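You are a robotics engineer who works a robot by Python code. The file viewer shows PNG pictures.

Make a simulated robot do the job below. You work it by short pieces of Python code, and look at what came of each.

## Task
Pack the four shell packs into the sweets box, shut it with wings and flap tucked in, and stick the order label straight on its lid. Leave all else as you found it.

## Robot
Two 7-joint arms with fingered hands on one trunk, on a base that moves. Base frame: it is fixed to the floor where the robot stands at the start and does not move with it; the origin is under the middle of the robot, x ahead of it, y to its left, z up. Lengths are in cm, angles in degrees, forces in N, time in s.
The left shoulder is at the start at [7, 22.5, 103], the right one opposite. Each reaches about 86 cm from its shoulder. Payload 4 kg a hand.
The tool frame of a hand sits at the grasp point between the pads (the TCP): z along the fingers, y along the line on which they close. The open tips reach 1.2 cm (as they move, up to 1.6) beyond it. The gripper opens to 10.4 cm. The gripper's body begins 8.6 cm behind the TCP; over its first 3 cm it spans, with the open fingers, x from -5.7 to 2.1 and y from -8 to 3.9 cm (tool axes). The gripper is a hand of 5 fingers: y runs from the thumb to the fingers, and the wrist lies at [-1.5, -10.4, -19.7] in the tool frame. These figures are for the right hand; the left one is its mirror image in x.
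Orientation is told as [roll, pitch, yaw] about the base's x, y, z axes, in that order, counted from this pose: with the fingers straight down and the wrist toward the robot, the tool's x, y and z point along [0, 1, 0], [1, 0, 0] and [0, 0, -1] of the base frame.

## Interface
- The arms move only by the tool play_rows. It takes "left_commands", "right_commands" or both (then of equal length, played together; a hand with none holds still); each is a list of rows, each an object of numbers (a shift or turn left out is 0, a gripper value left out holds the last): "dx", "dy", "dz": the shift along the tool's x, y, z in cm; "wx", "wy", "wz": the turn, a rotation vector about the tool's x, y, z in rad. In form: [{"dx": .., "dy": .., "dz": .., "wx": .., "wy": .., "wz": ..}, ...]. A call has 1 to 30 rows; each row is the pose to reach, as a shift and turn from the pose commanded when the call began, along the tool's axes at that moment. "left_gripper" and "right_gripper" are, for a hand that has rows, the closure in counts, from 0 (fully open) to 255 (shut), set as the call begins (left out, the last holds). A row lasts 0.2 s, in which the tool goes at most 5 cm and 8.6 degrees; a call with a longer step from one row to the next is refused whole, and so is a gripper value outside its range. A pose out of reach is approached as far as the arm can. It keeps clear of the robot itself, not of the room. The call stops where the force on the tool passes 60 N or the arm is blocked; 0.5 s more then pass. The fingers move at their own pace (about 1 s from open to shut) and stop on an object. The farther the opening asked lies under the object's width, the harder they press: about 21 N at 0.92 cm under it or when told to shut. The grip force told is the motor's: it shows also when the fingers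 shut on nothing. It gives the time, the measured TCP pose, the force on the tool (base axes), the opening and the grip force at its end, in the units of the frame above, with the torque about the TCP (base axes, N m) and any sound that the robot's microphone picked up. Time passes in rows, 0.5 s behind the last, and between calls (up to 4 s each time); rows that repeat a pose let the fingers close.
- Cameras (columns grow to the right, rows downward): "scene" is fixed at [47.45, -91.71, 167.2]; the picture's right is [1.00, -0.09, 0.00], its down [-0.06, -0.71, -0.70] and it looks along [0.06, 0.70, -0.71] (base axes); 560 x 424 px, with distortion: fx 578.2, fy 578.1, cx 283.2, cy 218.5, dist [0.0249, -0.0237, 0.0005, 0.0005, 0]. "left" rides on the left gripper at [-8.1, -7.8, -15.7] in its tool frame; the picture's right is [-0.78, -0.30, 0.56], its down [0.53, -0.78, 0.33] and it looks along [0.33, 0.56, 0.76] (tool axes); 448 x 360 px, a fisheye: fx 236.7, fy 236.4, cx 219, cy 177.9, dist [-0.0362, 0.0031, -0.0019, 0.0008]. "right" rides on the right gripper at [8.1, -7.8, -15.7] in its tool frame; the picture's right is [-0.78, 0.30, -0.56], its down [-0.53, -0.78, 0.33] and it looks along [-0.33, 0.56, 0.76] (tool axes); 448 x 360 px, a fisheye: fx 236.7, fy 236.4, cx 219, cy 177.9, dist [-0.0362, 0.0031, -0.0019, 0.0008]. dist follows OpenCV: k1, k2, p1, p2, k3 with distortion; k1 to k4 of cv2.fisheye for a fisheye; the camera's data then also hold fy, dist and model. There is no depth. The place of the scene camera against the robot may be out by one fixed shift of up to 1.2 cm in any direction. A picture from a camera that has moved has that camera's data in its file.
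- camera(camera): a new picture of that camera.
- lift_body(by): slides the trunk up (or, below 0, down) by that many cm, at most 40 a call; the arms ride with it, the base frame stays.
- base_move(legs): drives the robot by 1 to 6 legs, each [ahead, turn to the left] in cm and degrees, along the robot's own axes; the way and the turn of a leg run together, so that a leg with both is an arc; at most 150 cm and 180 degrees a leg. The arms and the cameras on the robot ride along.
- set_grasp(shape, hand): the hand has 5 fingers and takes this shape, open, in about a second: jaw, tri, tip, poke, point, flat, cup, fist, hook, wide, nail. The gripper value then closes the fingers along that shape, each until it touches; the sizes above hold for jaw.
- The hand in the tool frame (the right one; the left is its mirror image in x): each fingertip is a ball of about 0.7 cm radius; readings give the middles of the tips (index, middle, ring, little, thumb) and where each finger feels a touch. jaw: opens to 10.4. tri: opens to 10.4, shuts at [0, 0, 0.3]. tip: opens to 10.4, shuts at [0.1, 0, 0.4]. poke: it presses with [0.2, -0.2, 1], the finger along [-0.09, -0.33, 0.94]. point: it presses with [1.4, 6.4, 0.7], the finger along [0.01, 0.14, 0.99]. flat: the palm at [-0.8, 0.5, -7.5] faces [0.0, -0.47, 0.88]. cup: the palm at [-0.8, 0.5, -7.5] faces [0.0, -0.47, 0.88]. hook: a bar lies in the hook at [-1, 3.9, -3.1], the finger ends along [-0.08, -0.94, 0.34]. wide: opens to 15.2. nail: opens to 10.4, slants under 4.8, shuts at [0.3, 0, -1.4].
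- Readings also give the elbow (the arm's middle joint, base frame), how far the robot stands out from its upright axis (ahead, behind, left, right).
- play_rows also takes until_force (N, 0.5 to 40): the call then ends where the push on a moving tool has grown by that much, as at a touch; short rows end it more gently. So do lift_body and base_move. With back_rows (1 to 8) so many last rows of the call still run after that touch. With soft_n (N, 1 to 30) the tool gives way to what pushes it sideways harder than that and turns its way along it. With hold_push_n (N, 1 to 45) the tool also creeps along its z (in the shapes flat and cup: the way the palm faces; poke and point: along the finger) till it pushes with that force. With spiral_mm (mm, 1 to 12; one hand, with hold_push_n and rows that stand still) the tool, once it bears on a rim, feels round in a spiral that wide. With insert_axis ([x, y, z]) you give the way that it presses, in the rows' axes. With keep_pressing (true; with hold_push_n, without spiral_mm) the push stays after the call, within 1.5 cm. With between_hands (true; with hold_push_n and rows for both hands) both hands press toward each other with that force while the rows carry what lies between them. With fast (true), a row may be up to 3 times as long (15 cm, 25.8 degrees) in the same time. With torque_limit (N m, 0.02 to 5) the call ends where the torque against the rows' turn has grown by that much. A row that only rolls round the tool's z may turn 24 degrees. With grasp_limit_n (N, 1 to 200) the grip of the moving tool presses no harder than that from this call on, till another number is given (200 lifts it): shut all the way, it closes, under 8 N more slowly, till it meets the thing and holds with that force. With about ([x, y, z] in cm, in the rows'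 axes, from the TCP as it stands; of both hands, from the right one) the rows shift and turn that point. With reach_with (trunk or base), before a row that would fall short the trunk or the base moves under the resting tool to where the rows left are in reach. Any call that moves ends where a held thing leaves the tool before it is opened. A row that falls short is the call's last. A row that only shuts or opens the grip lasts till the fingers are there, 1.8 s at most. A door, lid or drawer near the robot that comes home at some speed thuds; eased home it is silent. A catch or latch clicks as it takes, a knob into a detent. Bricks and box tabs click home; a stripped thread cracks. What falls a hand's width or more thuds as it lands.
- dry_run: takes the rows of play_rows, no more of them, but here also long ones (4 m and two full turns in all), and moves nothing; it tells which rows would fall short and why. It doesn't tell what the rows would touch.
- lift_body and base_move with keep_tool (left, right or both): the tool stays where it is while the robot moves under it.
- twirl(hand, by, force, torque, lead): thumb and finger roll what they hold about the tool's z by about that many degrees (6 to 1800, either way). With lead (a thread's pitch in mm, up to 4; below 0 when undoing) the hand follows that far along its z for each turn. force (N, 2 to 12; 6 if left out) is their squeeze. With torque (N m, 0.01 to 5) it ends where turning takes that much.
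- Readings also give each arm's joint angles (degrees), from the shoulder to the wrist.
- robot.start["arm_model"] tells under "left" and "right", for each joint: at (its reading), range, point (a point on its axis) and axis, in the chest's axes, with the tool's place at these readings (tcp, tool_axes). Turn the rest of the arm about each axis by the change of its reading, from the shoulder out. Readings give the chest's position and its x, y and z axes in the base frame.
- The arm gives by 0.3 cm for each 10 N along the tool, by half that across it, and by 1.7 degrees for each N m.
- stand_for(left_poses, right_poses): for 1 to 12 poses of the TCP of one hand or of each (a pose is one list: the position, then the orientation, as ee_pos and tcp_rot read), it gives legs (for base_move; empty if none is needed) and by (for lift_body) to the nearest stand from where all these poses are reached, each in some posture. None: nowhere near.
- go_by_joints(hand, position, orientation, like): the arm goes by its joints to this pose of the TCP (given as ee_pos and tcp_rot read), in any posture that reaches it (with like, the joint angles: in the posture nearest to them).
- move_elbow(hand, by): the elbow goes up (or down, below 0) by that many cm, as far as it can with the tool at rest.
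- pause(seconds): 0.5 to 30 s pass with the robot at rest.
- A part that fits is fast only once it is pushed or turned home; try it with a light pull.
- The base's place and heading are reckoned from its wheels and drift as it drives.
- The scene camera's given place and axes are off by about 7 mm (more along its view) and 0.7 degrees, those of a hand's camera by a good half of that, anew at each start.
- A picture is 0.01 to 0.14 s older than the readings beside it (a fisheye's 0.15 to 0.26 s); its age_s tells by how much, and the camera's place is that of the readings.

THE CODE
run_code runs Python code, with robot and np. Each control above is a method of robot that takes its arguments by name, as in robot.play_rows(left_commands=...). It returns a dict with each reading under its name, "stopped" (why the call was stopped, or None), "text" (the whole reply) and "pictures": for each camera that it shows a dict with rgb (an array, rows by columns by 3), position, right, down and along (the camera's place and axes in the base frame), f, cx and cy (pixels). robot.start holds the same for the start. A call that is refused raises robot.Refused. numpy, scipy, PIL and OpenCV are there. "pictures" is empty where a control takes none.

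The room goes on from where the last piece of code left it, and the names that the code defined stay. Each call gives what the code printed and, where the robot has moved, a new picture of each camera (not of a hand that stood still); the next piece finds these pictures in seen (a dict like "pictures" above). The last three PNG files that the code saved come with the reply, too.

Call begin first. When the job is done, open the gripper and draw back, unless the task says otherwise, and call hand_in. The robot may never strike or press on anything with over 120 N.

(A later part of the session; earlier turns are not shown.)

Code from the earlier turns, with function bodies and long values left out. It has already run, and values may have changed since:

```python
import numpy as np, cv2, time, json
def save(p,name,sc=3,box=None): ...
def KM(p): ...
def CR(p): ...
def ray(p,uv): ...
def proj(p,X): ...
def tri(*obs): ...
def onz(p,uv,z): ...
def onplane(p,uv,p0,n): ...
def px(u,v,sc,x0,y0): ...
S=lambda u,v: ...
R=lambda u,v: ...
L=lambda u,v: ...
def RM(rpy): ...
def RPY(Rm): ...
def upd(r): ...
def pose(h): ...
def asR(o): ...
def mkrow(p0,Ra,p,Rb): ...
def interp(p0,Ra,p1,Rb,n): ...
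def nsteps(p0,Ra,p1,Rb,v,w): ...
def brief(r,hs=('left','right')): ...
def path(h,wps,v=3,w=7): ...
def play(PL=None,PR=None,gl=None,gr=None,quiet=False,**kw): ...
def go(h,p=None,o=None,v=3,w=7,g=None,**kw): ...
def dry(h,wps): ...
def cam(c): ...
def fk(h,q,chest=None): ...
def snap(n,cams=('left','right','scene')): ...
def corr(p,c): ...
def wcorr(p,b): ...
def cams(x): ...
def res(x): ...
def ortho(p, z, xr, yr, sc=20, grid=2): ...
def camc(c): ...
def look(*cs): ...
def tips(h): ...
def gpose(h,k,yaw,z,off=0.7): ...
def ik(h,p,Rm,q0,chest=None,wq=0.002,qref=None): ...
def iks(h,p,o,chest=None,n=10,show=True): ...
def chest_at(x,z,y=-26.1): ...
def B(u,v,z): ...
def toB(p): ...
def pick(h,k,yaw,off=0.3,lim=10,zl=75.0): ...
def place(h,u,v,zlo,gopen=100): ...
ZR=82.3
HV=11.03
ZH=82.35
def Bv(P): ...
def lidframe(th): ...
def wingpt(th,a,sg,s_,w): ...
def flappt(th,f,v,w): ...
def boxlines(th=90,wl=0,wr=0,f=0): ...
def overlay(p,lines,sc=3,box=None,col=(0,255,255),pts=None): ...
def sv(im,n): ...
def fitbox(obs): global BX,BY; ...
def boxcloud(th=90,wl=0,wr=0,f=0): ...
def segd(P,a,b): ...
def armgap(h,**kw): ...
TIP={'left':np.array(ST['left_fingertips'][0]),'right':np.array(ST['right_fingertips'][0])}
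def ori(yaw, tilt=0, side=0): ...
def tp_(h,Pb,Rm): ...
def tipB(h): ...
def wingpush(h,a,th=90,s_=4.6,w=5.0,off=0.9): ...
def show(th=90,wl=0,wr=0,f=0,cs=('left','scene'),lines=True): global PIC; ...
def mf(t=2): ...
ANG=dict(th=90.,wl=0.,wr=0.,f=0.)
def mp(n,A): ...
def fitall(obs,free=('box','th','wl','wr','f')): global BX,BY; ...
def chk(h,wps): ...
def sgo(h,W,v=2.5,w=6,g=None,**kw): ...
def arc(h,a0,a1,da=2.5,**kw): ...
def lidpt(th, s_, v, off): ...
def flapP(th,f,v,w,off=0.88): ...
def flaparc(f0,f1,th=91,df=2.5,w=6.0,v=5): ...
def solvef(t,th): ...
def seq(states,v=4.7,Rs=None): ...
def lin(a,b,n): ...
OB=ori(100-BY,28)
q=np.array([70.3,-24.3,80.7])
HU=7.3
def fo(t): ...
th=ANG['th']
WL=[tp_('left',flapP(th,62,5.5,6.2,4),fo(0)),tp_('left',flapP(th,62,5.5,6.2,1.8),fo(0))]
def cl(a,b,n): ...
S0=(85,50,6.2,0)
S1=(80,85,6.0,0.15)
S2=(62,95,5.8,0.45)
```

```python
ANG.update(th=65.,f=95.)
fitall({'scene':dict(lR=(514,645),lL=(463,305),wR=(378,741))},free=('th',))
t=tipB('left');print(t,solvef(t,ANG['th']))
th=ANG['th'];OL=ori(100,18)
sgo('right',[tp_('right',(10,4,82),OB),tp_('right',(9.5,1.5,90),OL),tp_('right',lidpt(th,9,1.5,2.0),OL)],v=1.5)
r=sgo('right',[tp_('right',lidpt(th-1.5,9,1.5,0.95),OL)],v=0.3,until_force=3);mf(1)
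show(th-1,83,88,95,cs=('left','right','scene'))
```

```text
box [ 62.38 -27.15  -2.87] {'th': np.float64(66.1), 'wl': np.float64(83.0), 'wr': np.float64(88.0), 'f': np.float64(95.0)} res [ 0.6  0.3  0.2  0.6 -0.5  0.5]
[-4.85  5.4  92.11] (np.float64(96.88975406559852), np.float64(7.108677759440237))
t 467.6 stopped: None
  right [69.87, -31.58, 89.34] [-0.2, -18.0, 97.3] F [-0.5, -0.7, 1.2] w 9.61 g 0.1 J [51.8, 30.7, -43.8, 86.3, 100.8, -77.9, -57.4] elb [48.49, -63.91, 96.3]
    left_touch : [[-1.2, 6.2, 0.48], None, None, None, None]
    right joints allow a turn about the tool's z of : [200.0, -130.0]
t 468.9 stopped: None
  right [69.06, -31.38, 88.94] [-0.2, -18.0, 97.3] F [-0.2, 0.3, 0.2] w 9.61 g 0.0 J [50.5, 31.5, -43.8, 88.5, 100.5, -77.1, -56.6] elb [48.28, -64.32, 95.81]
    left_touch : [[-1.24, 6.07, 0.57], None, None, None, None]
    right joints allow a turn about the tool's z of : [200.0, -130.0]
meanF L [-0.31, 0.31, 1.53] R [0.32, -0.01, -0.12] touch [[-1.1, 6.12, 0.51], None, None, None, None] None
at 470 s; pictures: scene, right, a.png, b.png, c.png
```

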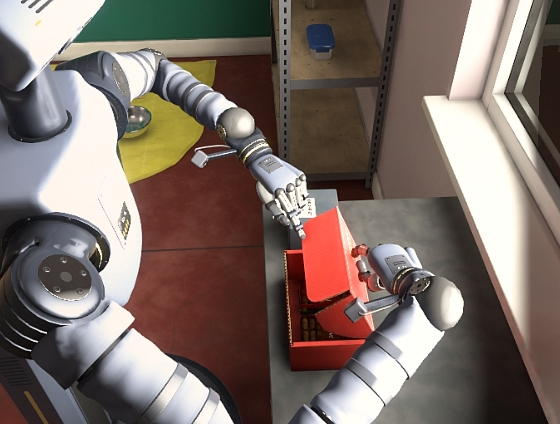

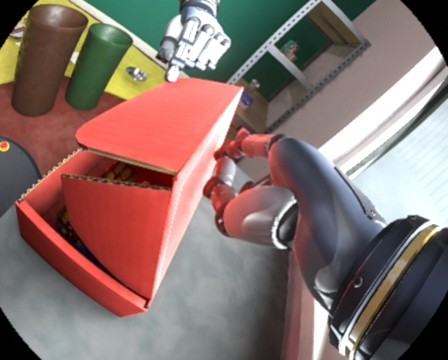

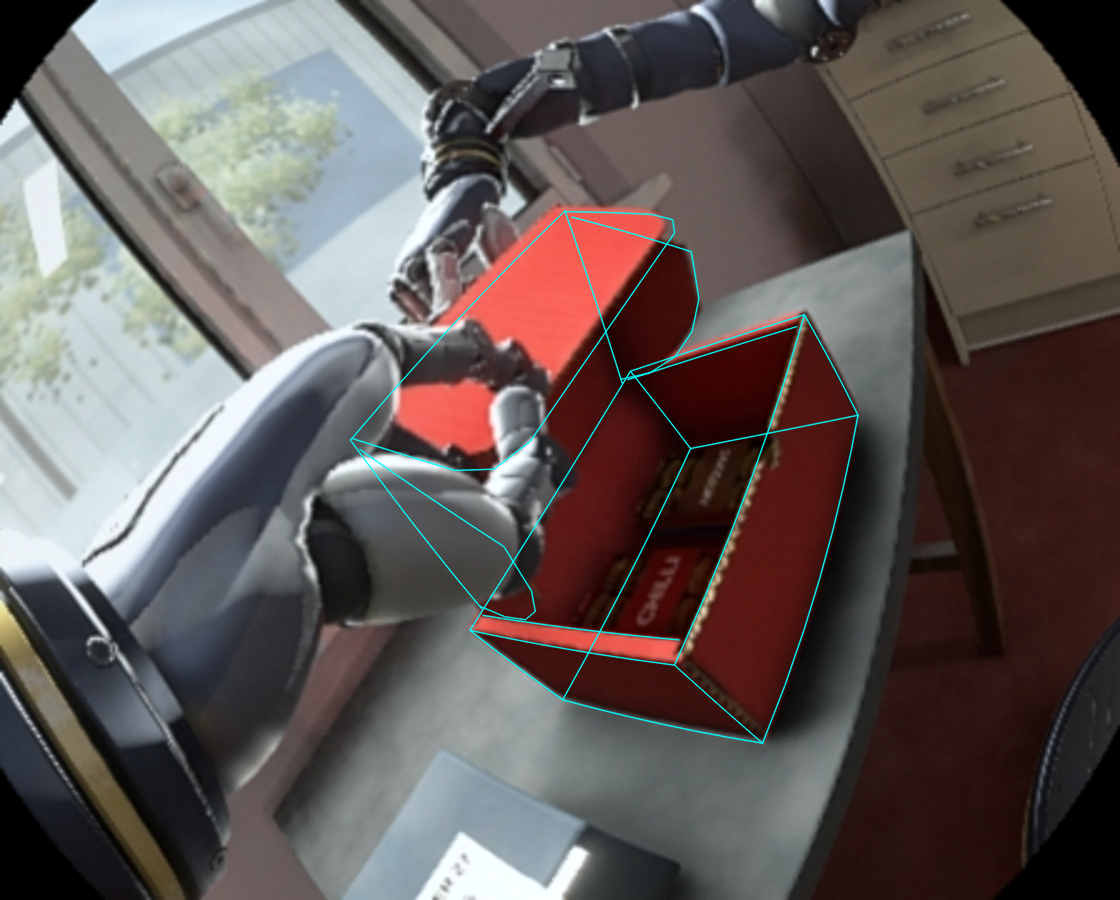

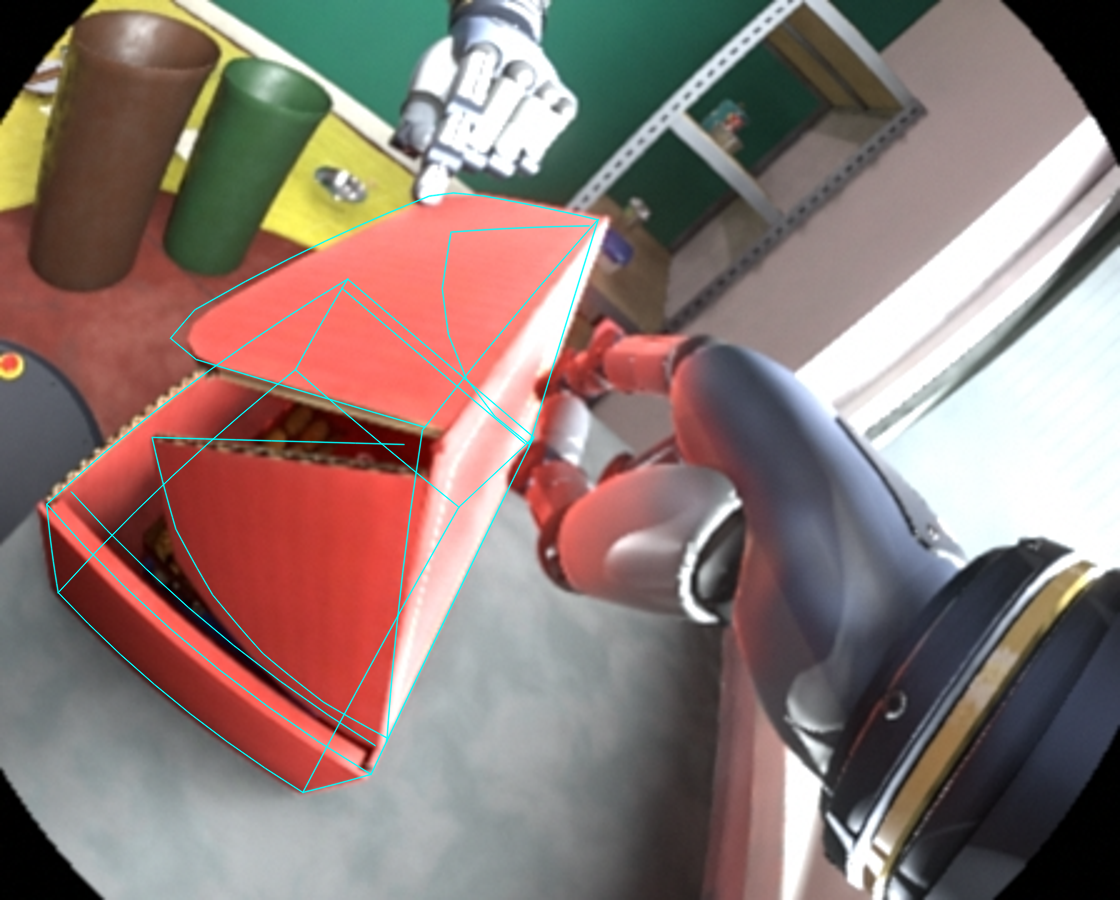

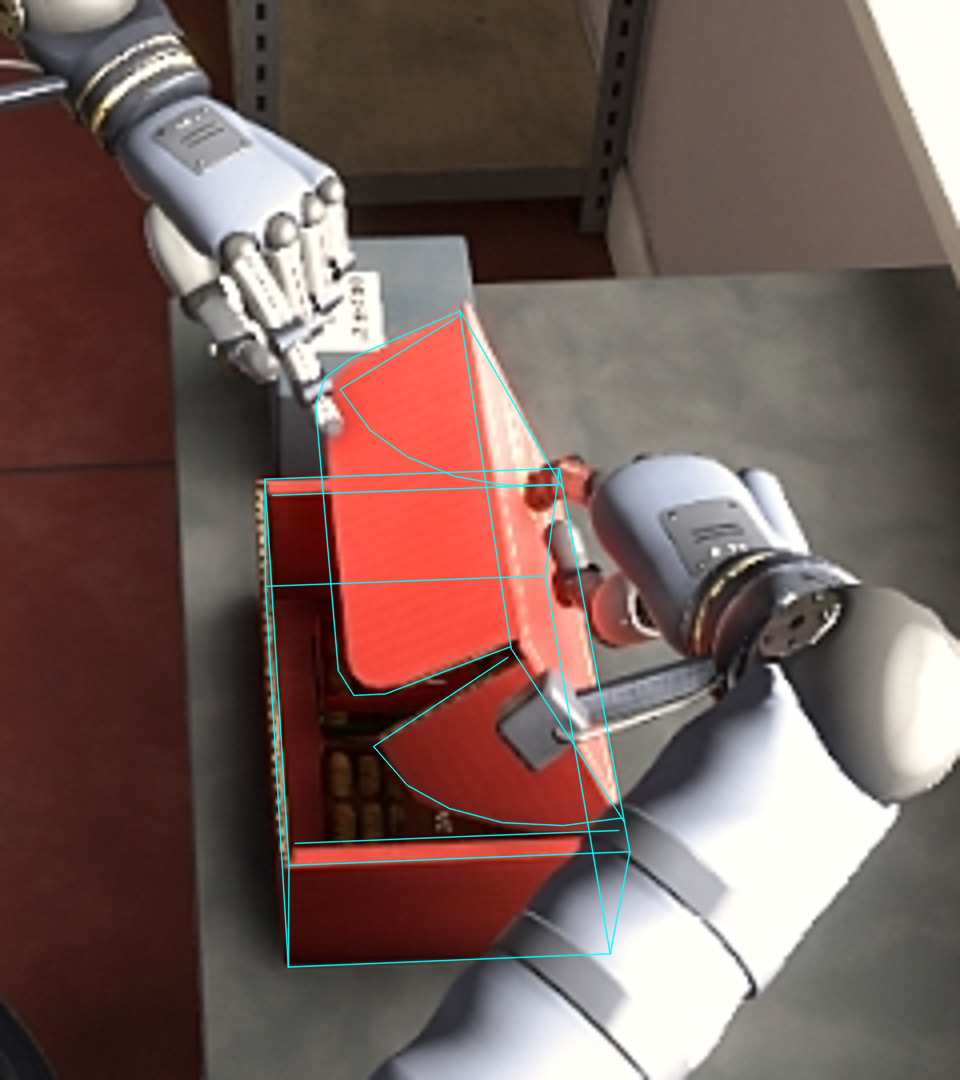

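```python
def both(a,b,n,**kw):
    X=np.linspace(a,b,n+1)[1:]
    PLs=[tp_('left',flapP(th,f,5.5,w),fo(t)) for th,f,w,t,s_ in X]
    PRs=[tp_('right',lidpt(th,s_,1.5,0.95),OL) for th,f,w,t,s_ in X]
    return play(PLs,PRs,**kw)
S2=(64.6,96,7.0,0.45,9);S3=(59,94,5.9,0.55,9);S4=(50,97,5.6,0.7,9)
both(S2,S3,8,until_force=5);mf(1)
both(S3,S4,8,until_force=5);mf(1)
show(50,86,88,97,cs=('left','right','scene'))
```

```text
t 472.5 stopped: None
  left [55.96, -16.06, 88.21] [-0.2, -32.1, -57.6] F [-0.8, 0.0, 0.9] w 0.0 g 0.1 J [13.4, 65.7, -38.3, 136.9, 61.4, -23.3, -4.4] elb [28.16, 25.7, 99.16]
  right [68.23, -31.54, 88.83] [0.5, -18.4, 96.5] F [2.7, -0.5, 1.9] w 9.61 g 0.1 J [49.1, 32.6, -43.4, 90.8, 100.6, -76.2, -55.1] elb [47.46, -64.78, 95.59]
    left_touch : [[-1.07, 6.1, 0.66], None, None, None, None]
    right_touch : [[1.83, 6.88, 0.4], None, None, None, None]
    left joints allow a turn about the tool's z of : [0.0, -20.0]
    right joints allow a turn about the tool's z of : [200.0, -130.0]
meanF L [-0.85, 0.43, 0.74] R [3.29, 0.23, 2.28] touch [[-1.05, 6.19, 0.45], None, None, None, None] [[1.93, 6.65, 0.47], None, None, None, None]
t 475.6 stopped: None
  left [54.9, -16.26, 86.01] [-0.3, -34.5, -58.0] F [-0.9, 0.0, 1.5] w 9.59 g 0.1 J [8.8, 66.3, -40.8, 135.4, 59.8, -15.7, -8.2] elb [26.93, 25.99, 99.31]
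  right [66.8, -31.5, 87.8] [-0.1, -17.6, 97.5] F [0.4, 0.3, 2.0] w 9.61 g 0.0 J [47.9, 34.4, -45.0, 94.1, 100.3, -74.4, -55.1] elb [46.62, -66.07, 95.38]
    left_touch : [[-0.98, 6.81, 0.33], None, None, None, None]
    right_touch : [[1.86, 6.82, 0.46], None, None, None, None]
    left joints allow a turn about the tool's z of : [0.0, -30.0]
    right joints allow a turn about the tool's z of : [200.0, -130.0]
meanF L [-1.32, 0.36, 1.07] R [1.35, -0.02, 1.64] touch [[-1.02, 6.54, 0.52], None, None, None, None] [[1.9, 6.78, 0.45], None, None, None, None]
at 477 s; pictures: scene, right, left, a.png, b.png, c.png
```

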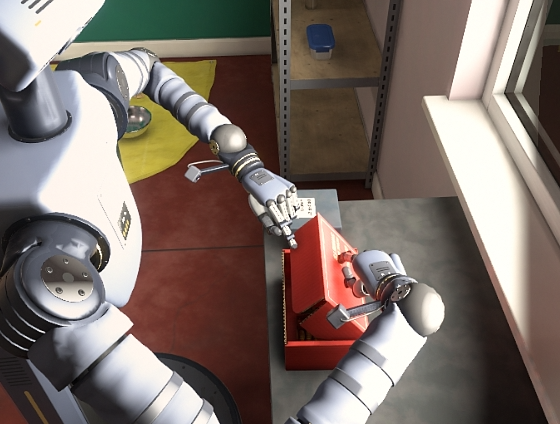

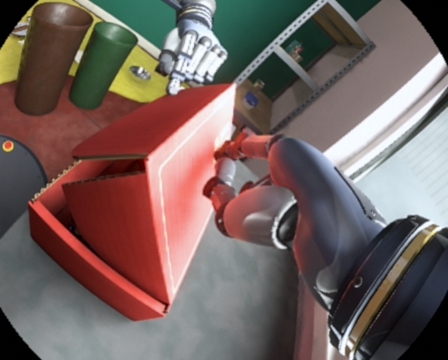

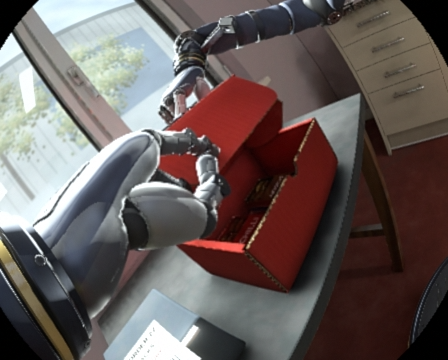

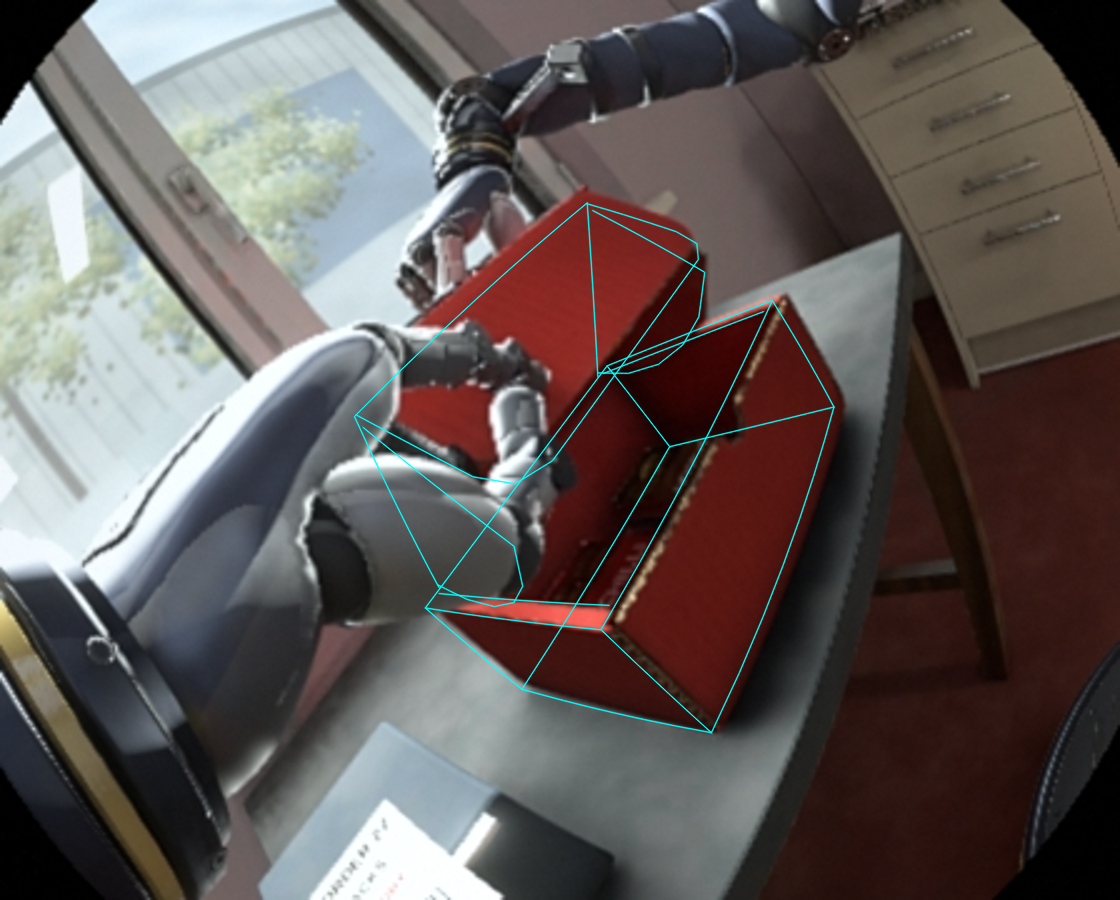

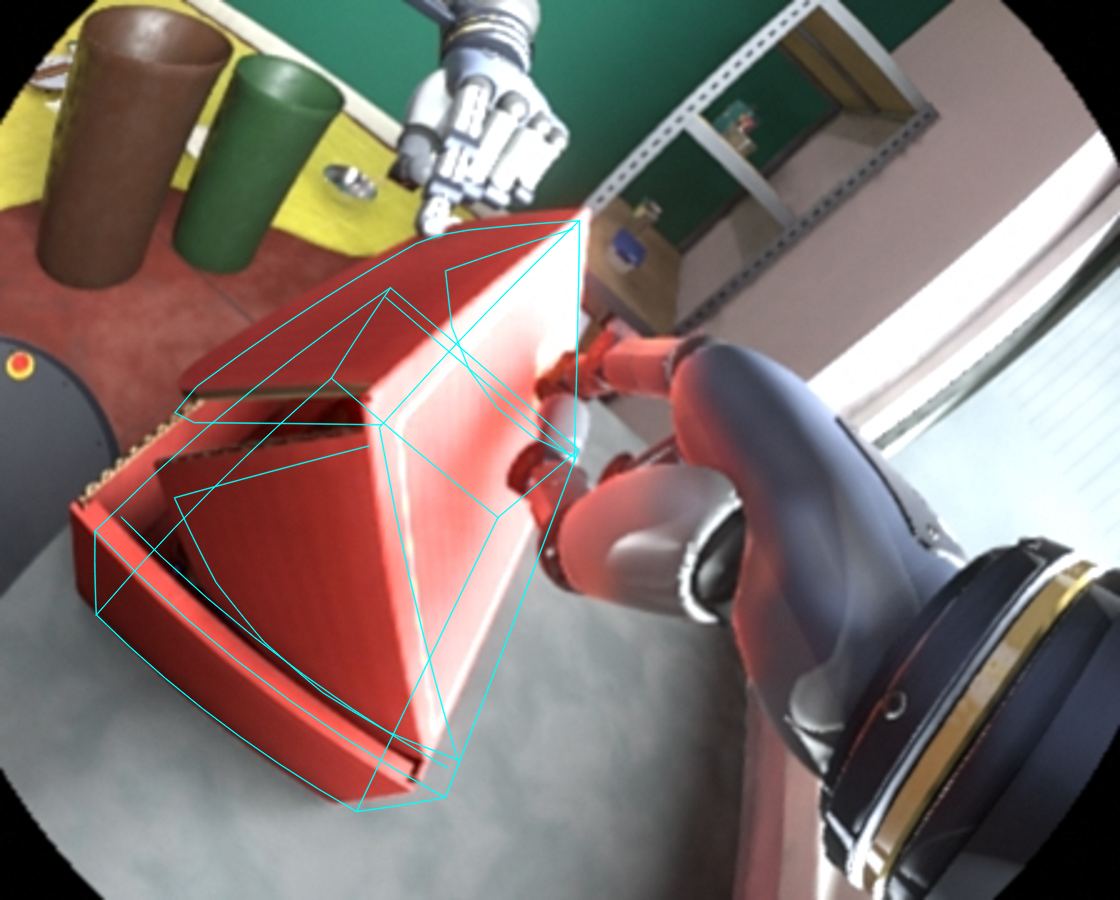

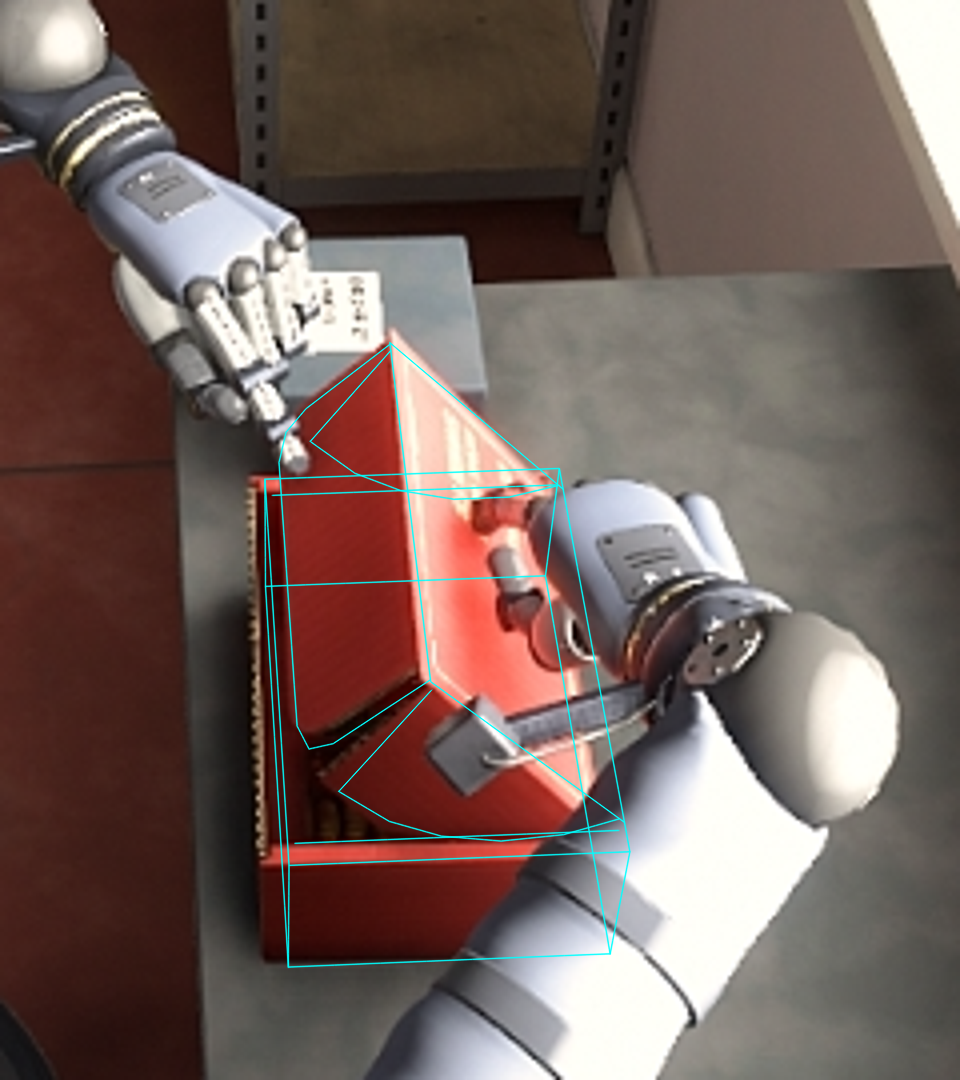

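```python
ANG.update(th=52.,f=97.)
fitall({'scene':dict(lR=(421,672),lL=(392,328),FLt=(248,478),FRt=(261,865),FRb=(265,960),wR=(317,772)),'right':dict(FRt=(72,510),BRt=(413,790),wR=(155,462)),'left':dict(FRt=(783,296),FLt=(610,630),FLb=(722,733),FRb=(845,405))},free=('box','th','wr'))
t=tipB('left');print(t,solvef(t,ANG['th']))
def solveth(t,off=0.87):
    d=t-np.array([HU,0,ZH]);a=np.degrees(np.arctan2(d[2],-d[0]));r=np.hypot(d[0],d[2]);return a-np.degrees(np.arcsin(off/r)),np.sqrt(r*r-off*off)
t=tipB('right');print(t,solveth(t))
```

```text
box [ 61.5  -27.24  -4.16] {'th': np.float64(54.1), 'wl': np.float64(83.0), 'wr': np.float64(87.8), 'f': np.float64(97.0)} res [ 0.7  0.6  0.3  1.6  1.   0.2  0.3  0.  -0.5  1.6  0.6  2.   0.8 -1.3  0.8 -0.3  1.1 -0.   1.7 -0.6  0.8  0.4 -0.3  0.5  1.2 -1. ]
[-5.41  5.38 89.62] (np.float64(102.88872629135938), np.float64(6.002682986272266))
[ 2.95  1.64 89.61] (np.float64(53.19853214014874), np.float64(8.417949334868922))
at 477 s; pictures: none, as the robot has not moved
```

```python
S4=(53,102,6.0,0.7,8.4);S5=(37,108,5.6,0.9,8.3)
both(S4,S5,14,until_force=5);mf(1)
show(37,86,88,108,cs=('left','right','scene'))
```

```text
t 480.4 stopped: None
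  left [54.03, -16.31, 81.99] [0.1, -36.7, -59.2] F [-1.4, -0.4, 1.3] w 0.01 g 0.0 J [15.1, 68.0, -56.5, 129.8, 67.4, -3.2, -20.8] elb [27.86, 26.39, 99.96]
  right [64.99, -31.5, 86.07] [0.0, -18.0, 97.2] F [1.8, 0.4, 1.5] w 0.02 g 0.1 J [44.4, 35.8, -45.0, 97.4, 99.4, -72.3, -55.0] elb [45.46, -66.6, 94.42]
    left_touch : [[-1.13, 7.01, 0.46], None, None, None, None]
    right_touch : [[1.95, 6.7, 0.52], None, None, None, None]
    left joints allow a turn about the tool's z of : [0.0, 0.0]
    right joints allow a turn about the tool's z of : [130.0, -140.0]
meanF L [-1.34, -0.47, 0.69] R [1.26, 0.4, 1.44] touch [[-0.99, 6.8, 0.6], None, None, None, None] [[1.82, 6.64, 0.49], None, None, None, None]
at 482 s; pictures: scene, right, left, a.png, b.png, c.png
```

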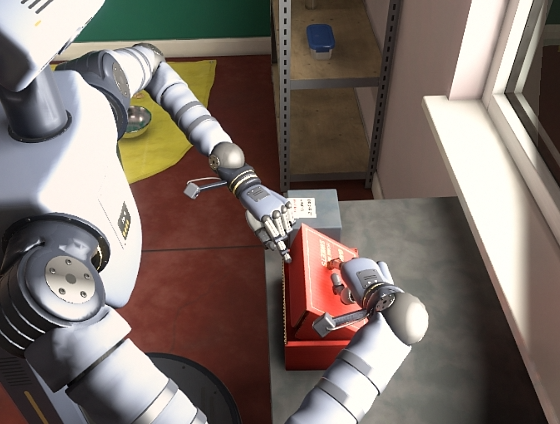

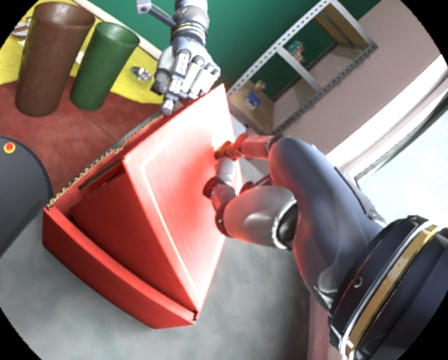

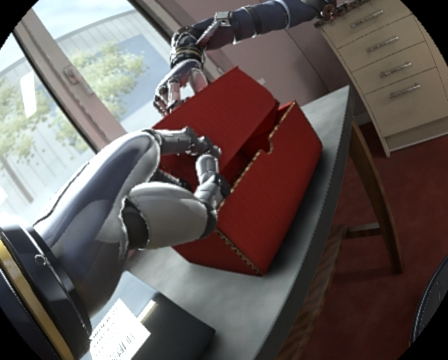

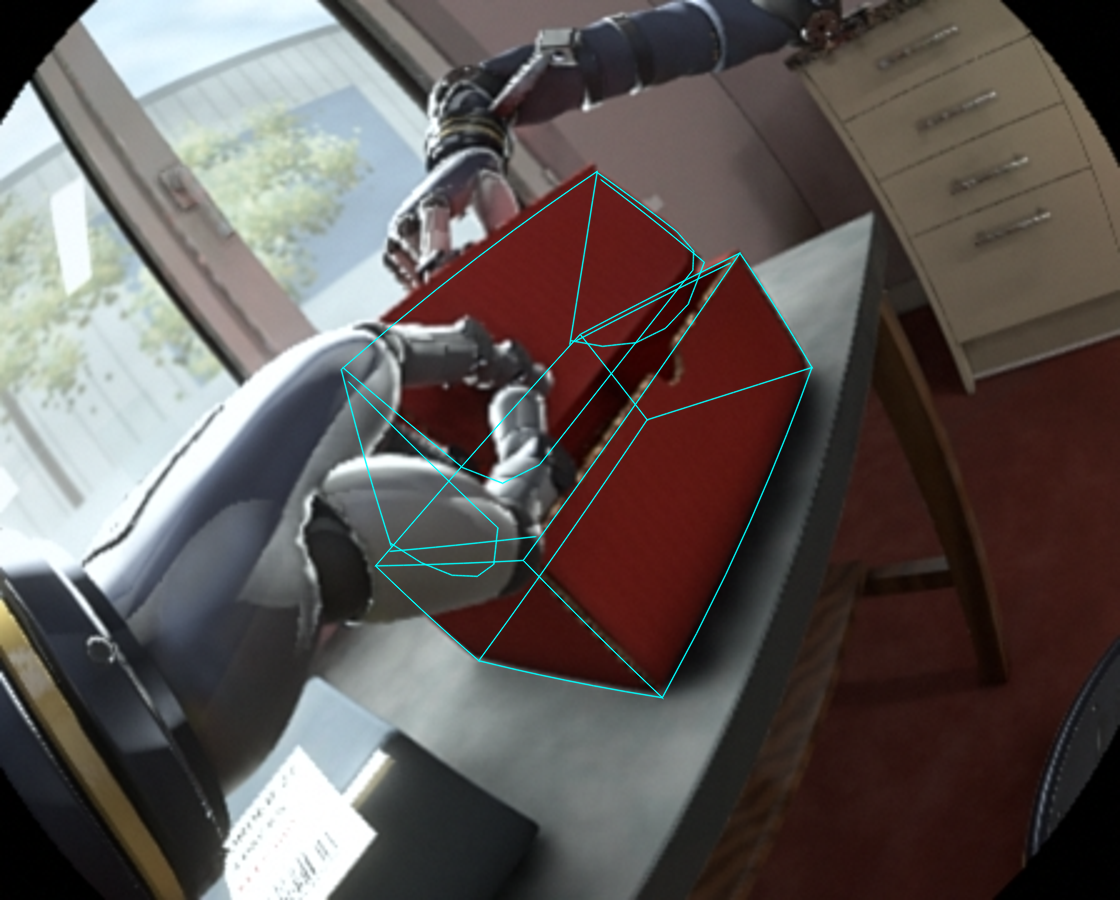

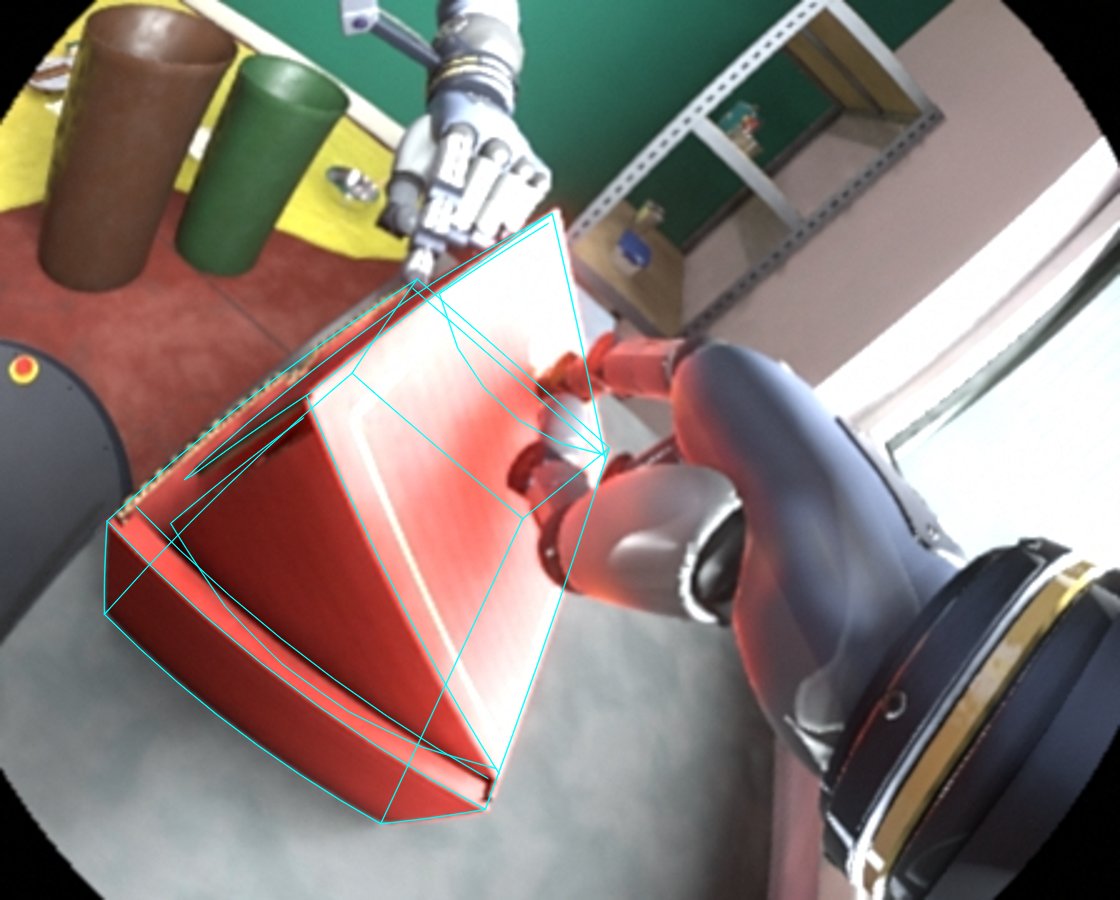

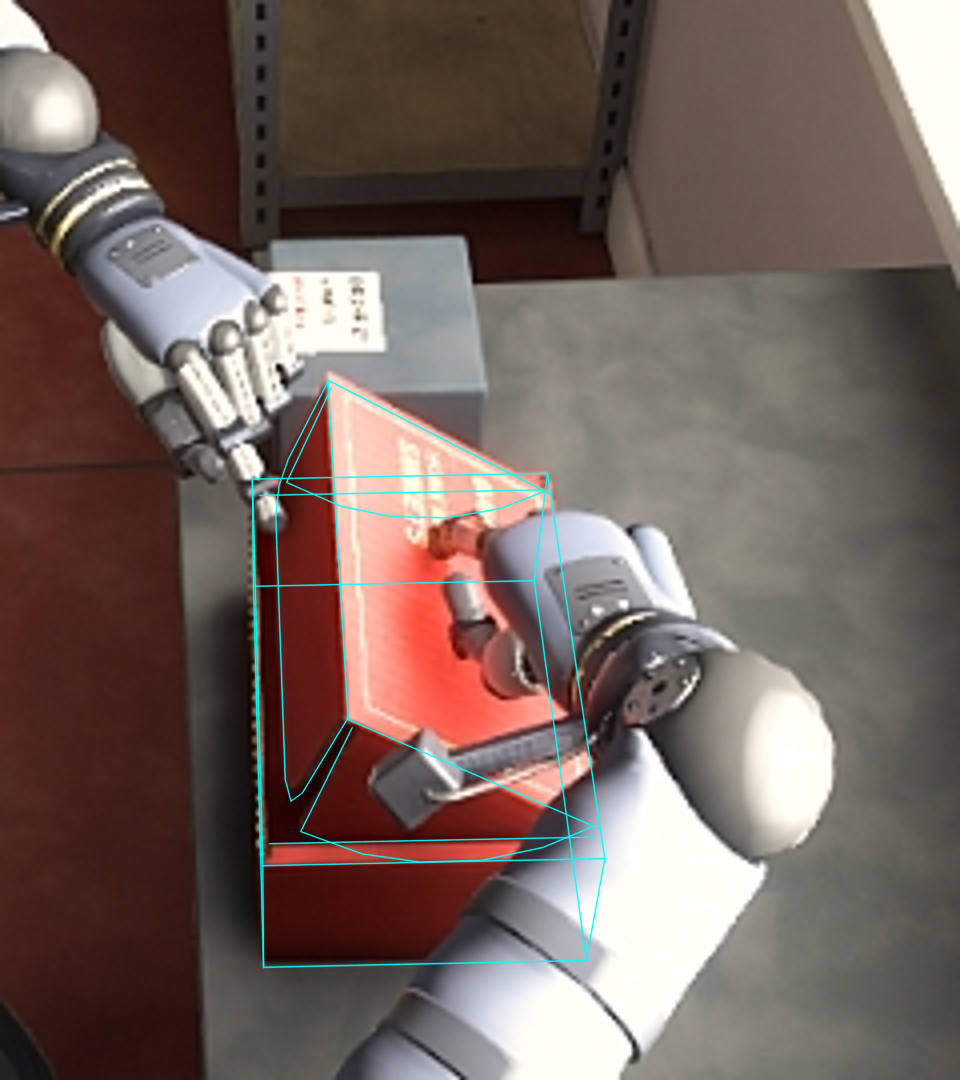

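```python
S6=(28,107,5.4,0.9,8.2)
both(S5,S6,9,until_force=4);mf(1)
show(28,88,88,107,cs=('left','right','scene'))
```

```text
t 484.4 stopped: None
  left [53.65, -16.24, 79.94] [0.2, -36.6, -59.1] F [-1.6, 0.1, 0.6] w 0.0 g 0.0 J [18.9, 68.1, -64.1, 127.5, 67.2, 1.1, -22.2] elb [28.61, 26.12, 100.06]
  right [64.3, -31.45, 85.24] [0.1, -17.9, 97.4] F [0.9, -0.2, 1.5] w 9.59 g 0.1 J [42.8, 36.3, -45.2, 98.4, 98.8, -71.3, -55.5] elb [44.82, -67.12, 94.24]
    left_touch : [[-0.99, 6.89, 0.52], None, None, None, None]
    right_touch : [[1.86, 6.39, 0.45], None, None, None, None]
    left joints allow a turn about the tool's z of : [0.0, 0.0]
    right joints allow a turn about the tool's z of : [130.0, -140.0]
meanF L [-1.43, -0.21, 0.58] R [0.44, -0.28, 1.16] touch [[-1.08, 6.89, 0.5], None, None, None, None] [[1.66, 6.1, 0.57], None, None, None, None]
at 486 s; pictures: scene, right, left, a.png, b.png, c.png
```

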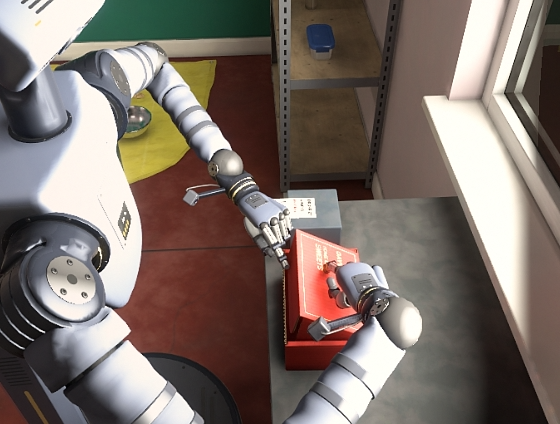

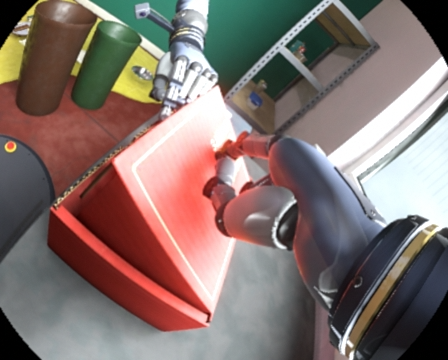

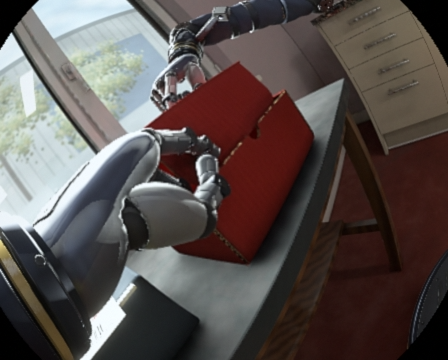

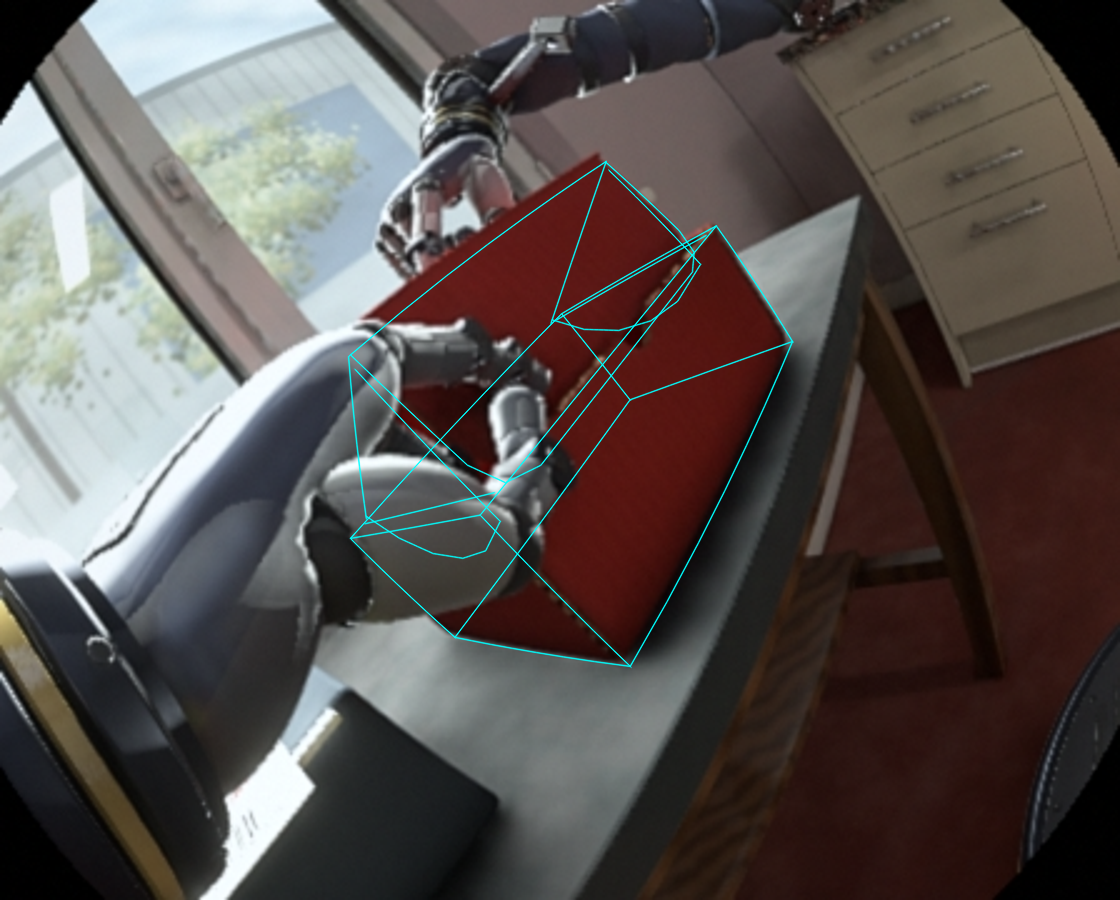

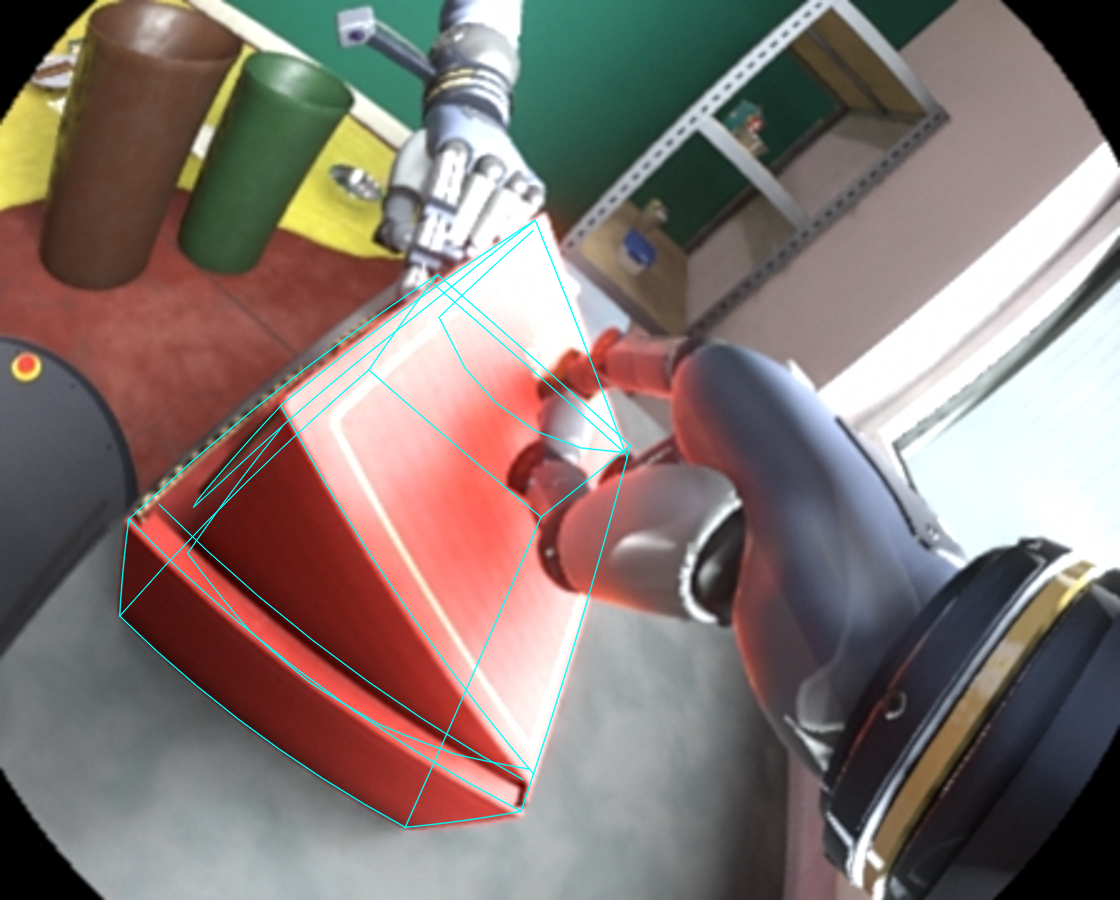

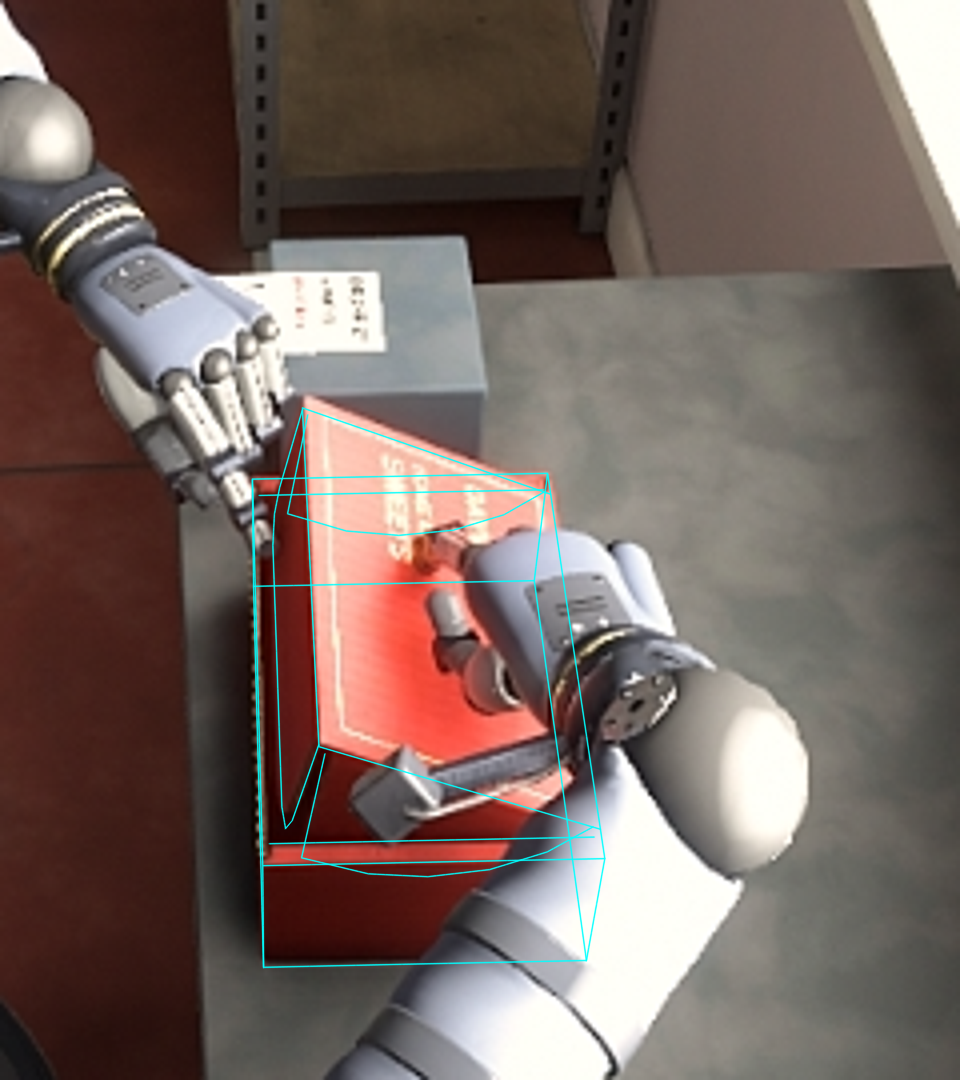

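```python
def lidarc(a,b,n,s0=8.2,s1=8.2,v=1.5): return [tp_('right',lidpt(th,s_,v,0.95),OL) for th,s_ in np.linspace((a,s0),(b,s1),n+1)[1:]]
play(None,lidarc(28,21,7),until_force=5);mf(1)
p,Rm=pose('left');sgo('left',[(p+[-1.5,1.5,1.5],Rm),(p+[0,8,12],Rm)],v=1.5);mf(1)
show(22,88,88,100,cs=('left','right','scene'))
```

```text
t 487.9 stopped: None
  right [63.92, -31.42, 84.46] [0.0, -18.0, 97.1] F [1.8, -1.5, 3.3] w 0.0 g 0.0 J [41.6, 36.6, -45.3, 98.9, 98.5, -70.5, -55.9] elb [44.1, -67.39, 93.65]
    left_touch : [[-1.04, 6.8, 0.49], None, None, None, None]
    right_touch : [[1.69, 6.43, 0.49], None, None, None, None]
    right joints allow a turn about the tool's z of : [130.0, -140.0]
meanF L [-2.09, 0.48, -0.5] R [2.07, 0.52, 2.21] touch [[-1.18, 7.13, 0.5], None, None, None, None] [[1.73, 6.41, 0.53], None, None, None, None]
t 491.6 stopped: None
  left [53.74, -8.1, 91.9] [0.1, -36.5, -59.0] F [0.5, 0.3, 0.1] w 0.0 g 0.0 J [65.2, 93.6, -93.8, 136.5, -6.2, 13.3, 71.3] elb [22.8, 29.01, 112.92]
    right_touch : [[1.56, 6.19, 0.55], None, None, None, None]
    left joints allow a turn about the tool's z of : [200.0, -10.0]
meanF L [-0.21, -0.12, 0.04] R [0.89, 0.57, 1.42] touch None [[1.66, 6.4, 0.5], None, None, None, None]
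at 493 s; pictures: scene, right, left, a.png, b.png, c.png
```

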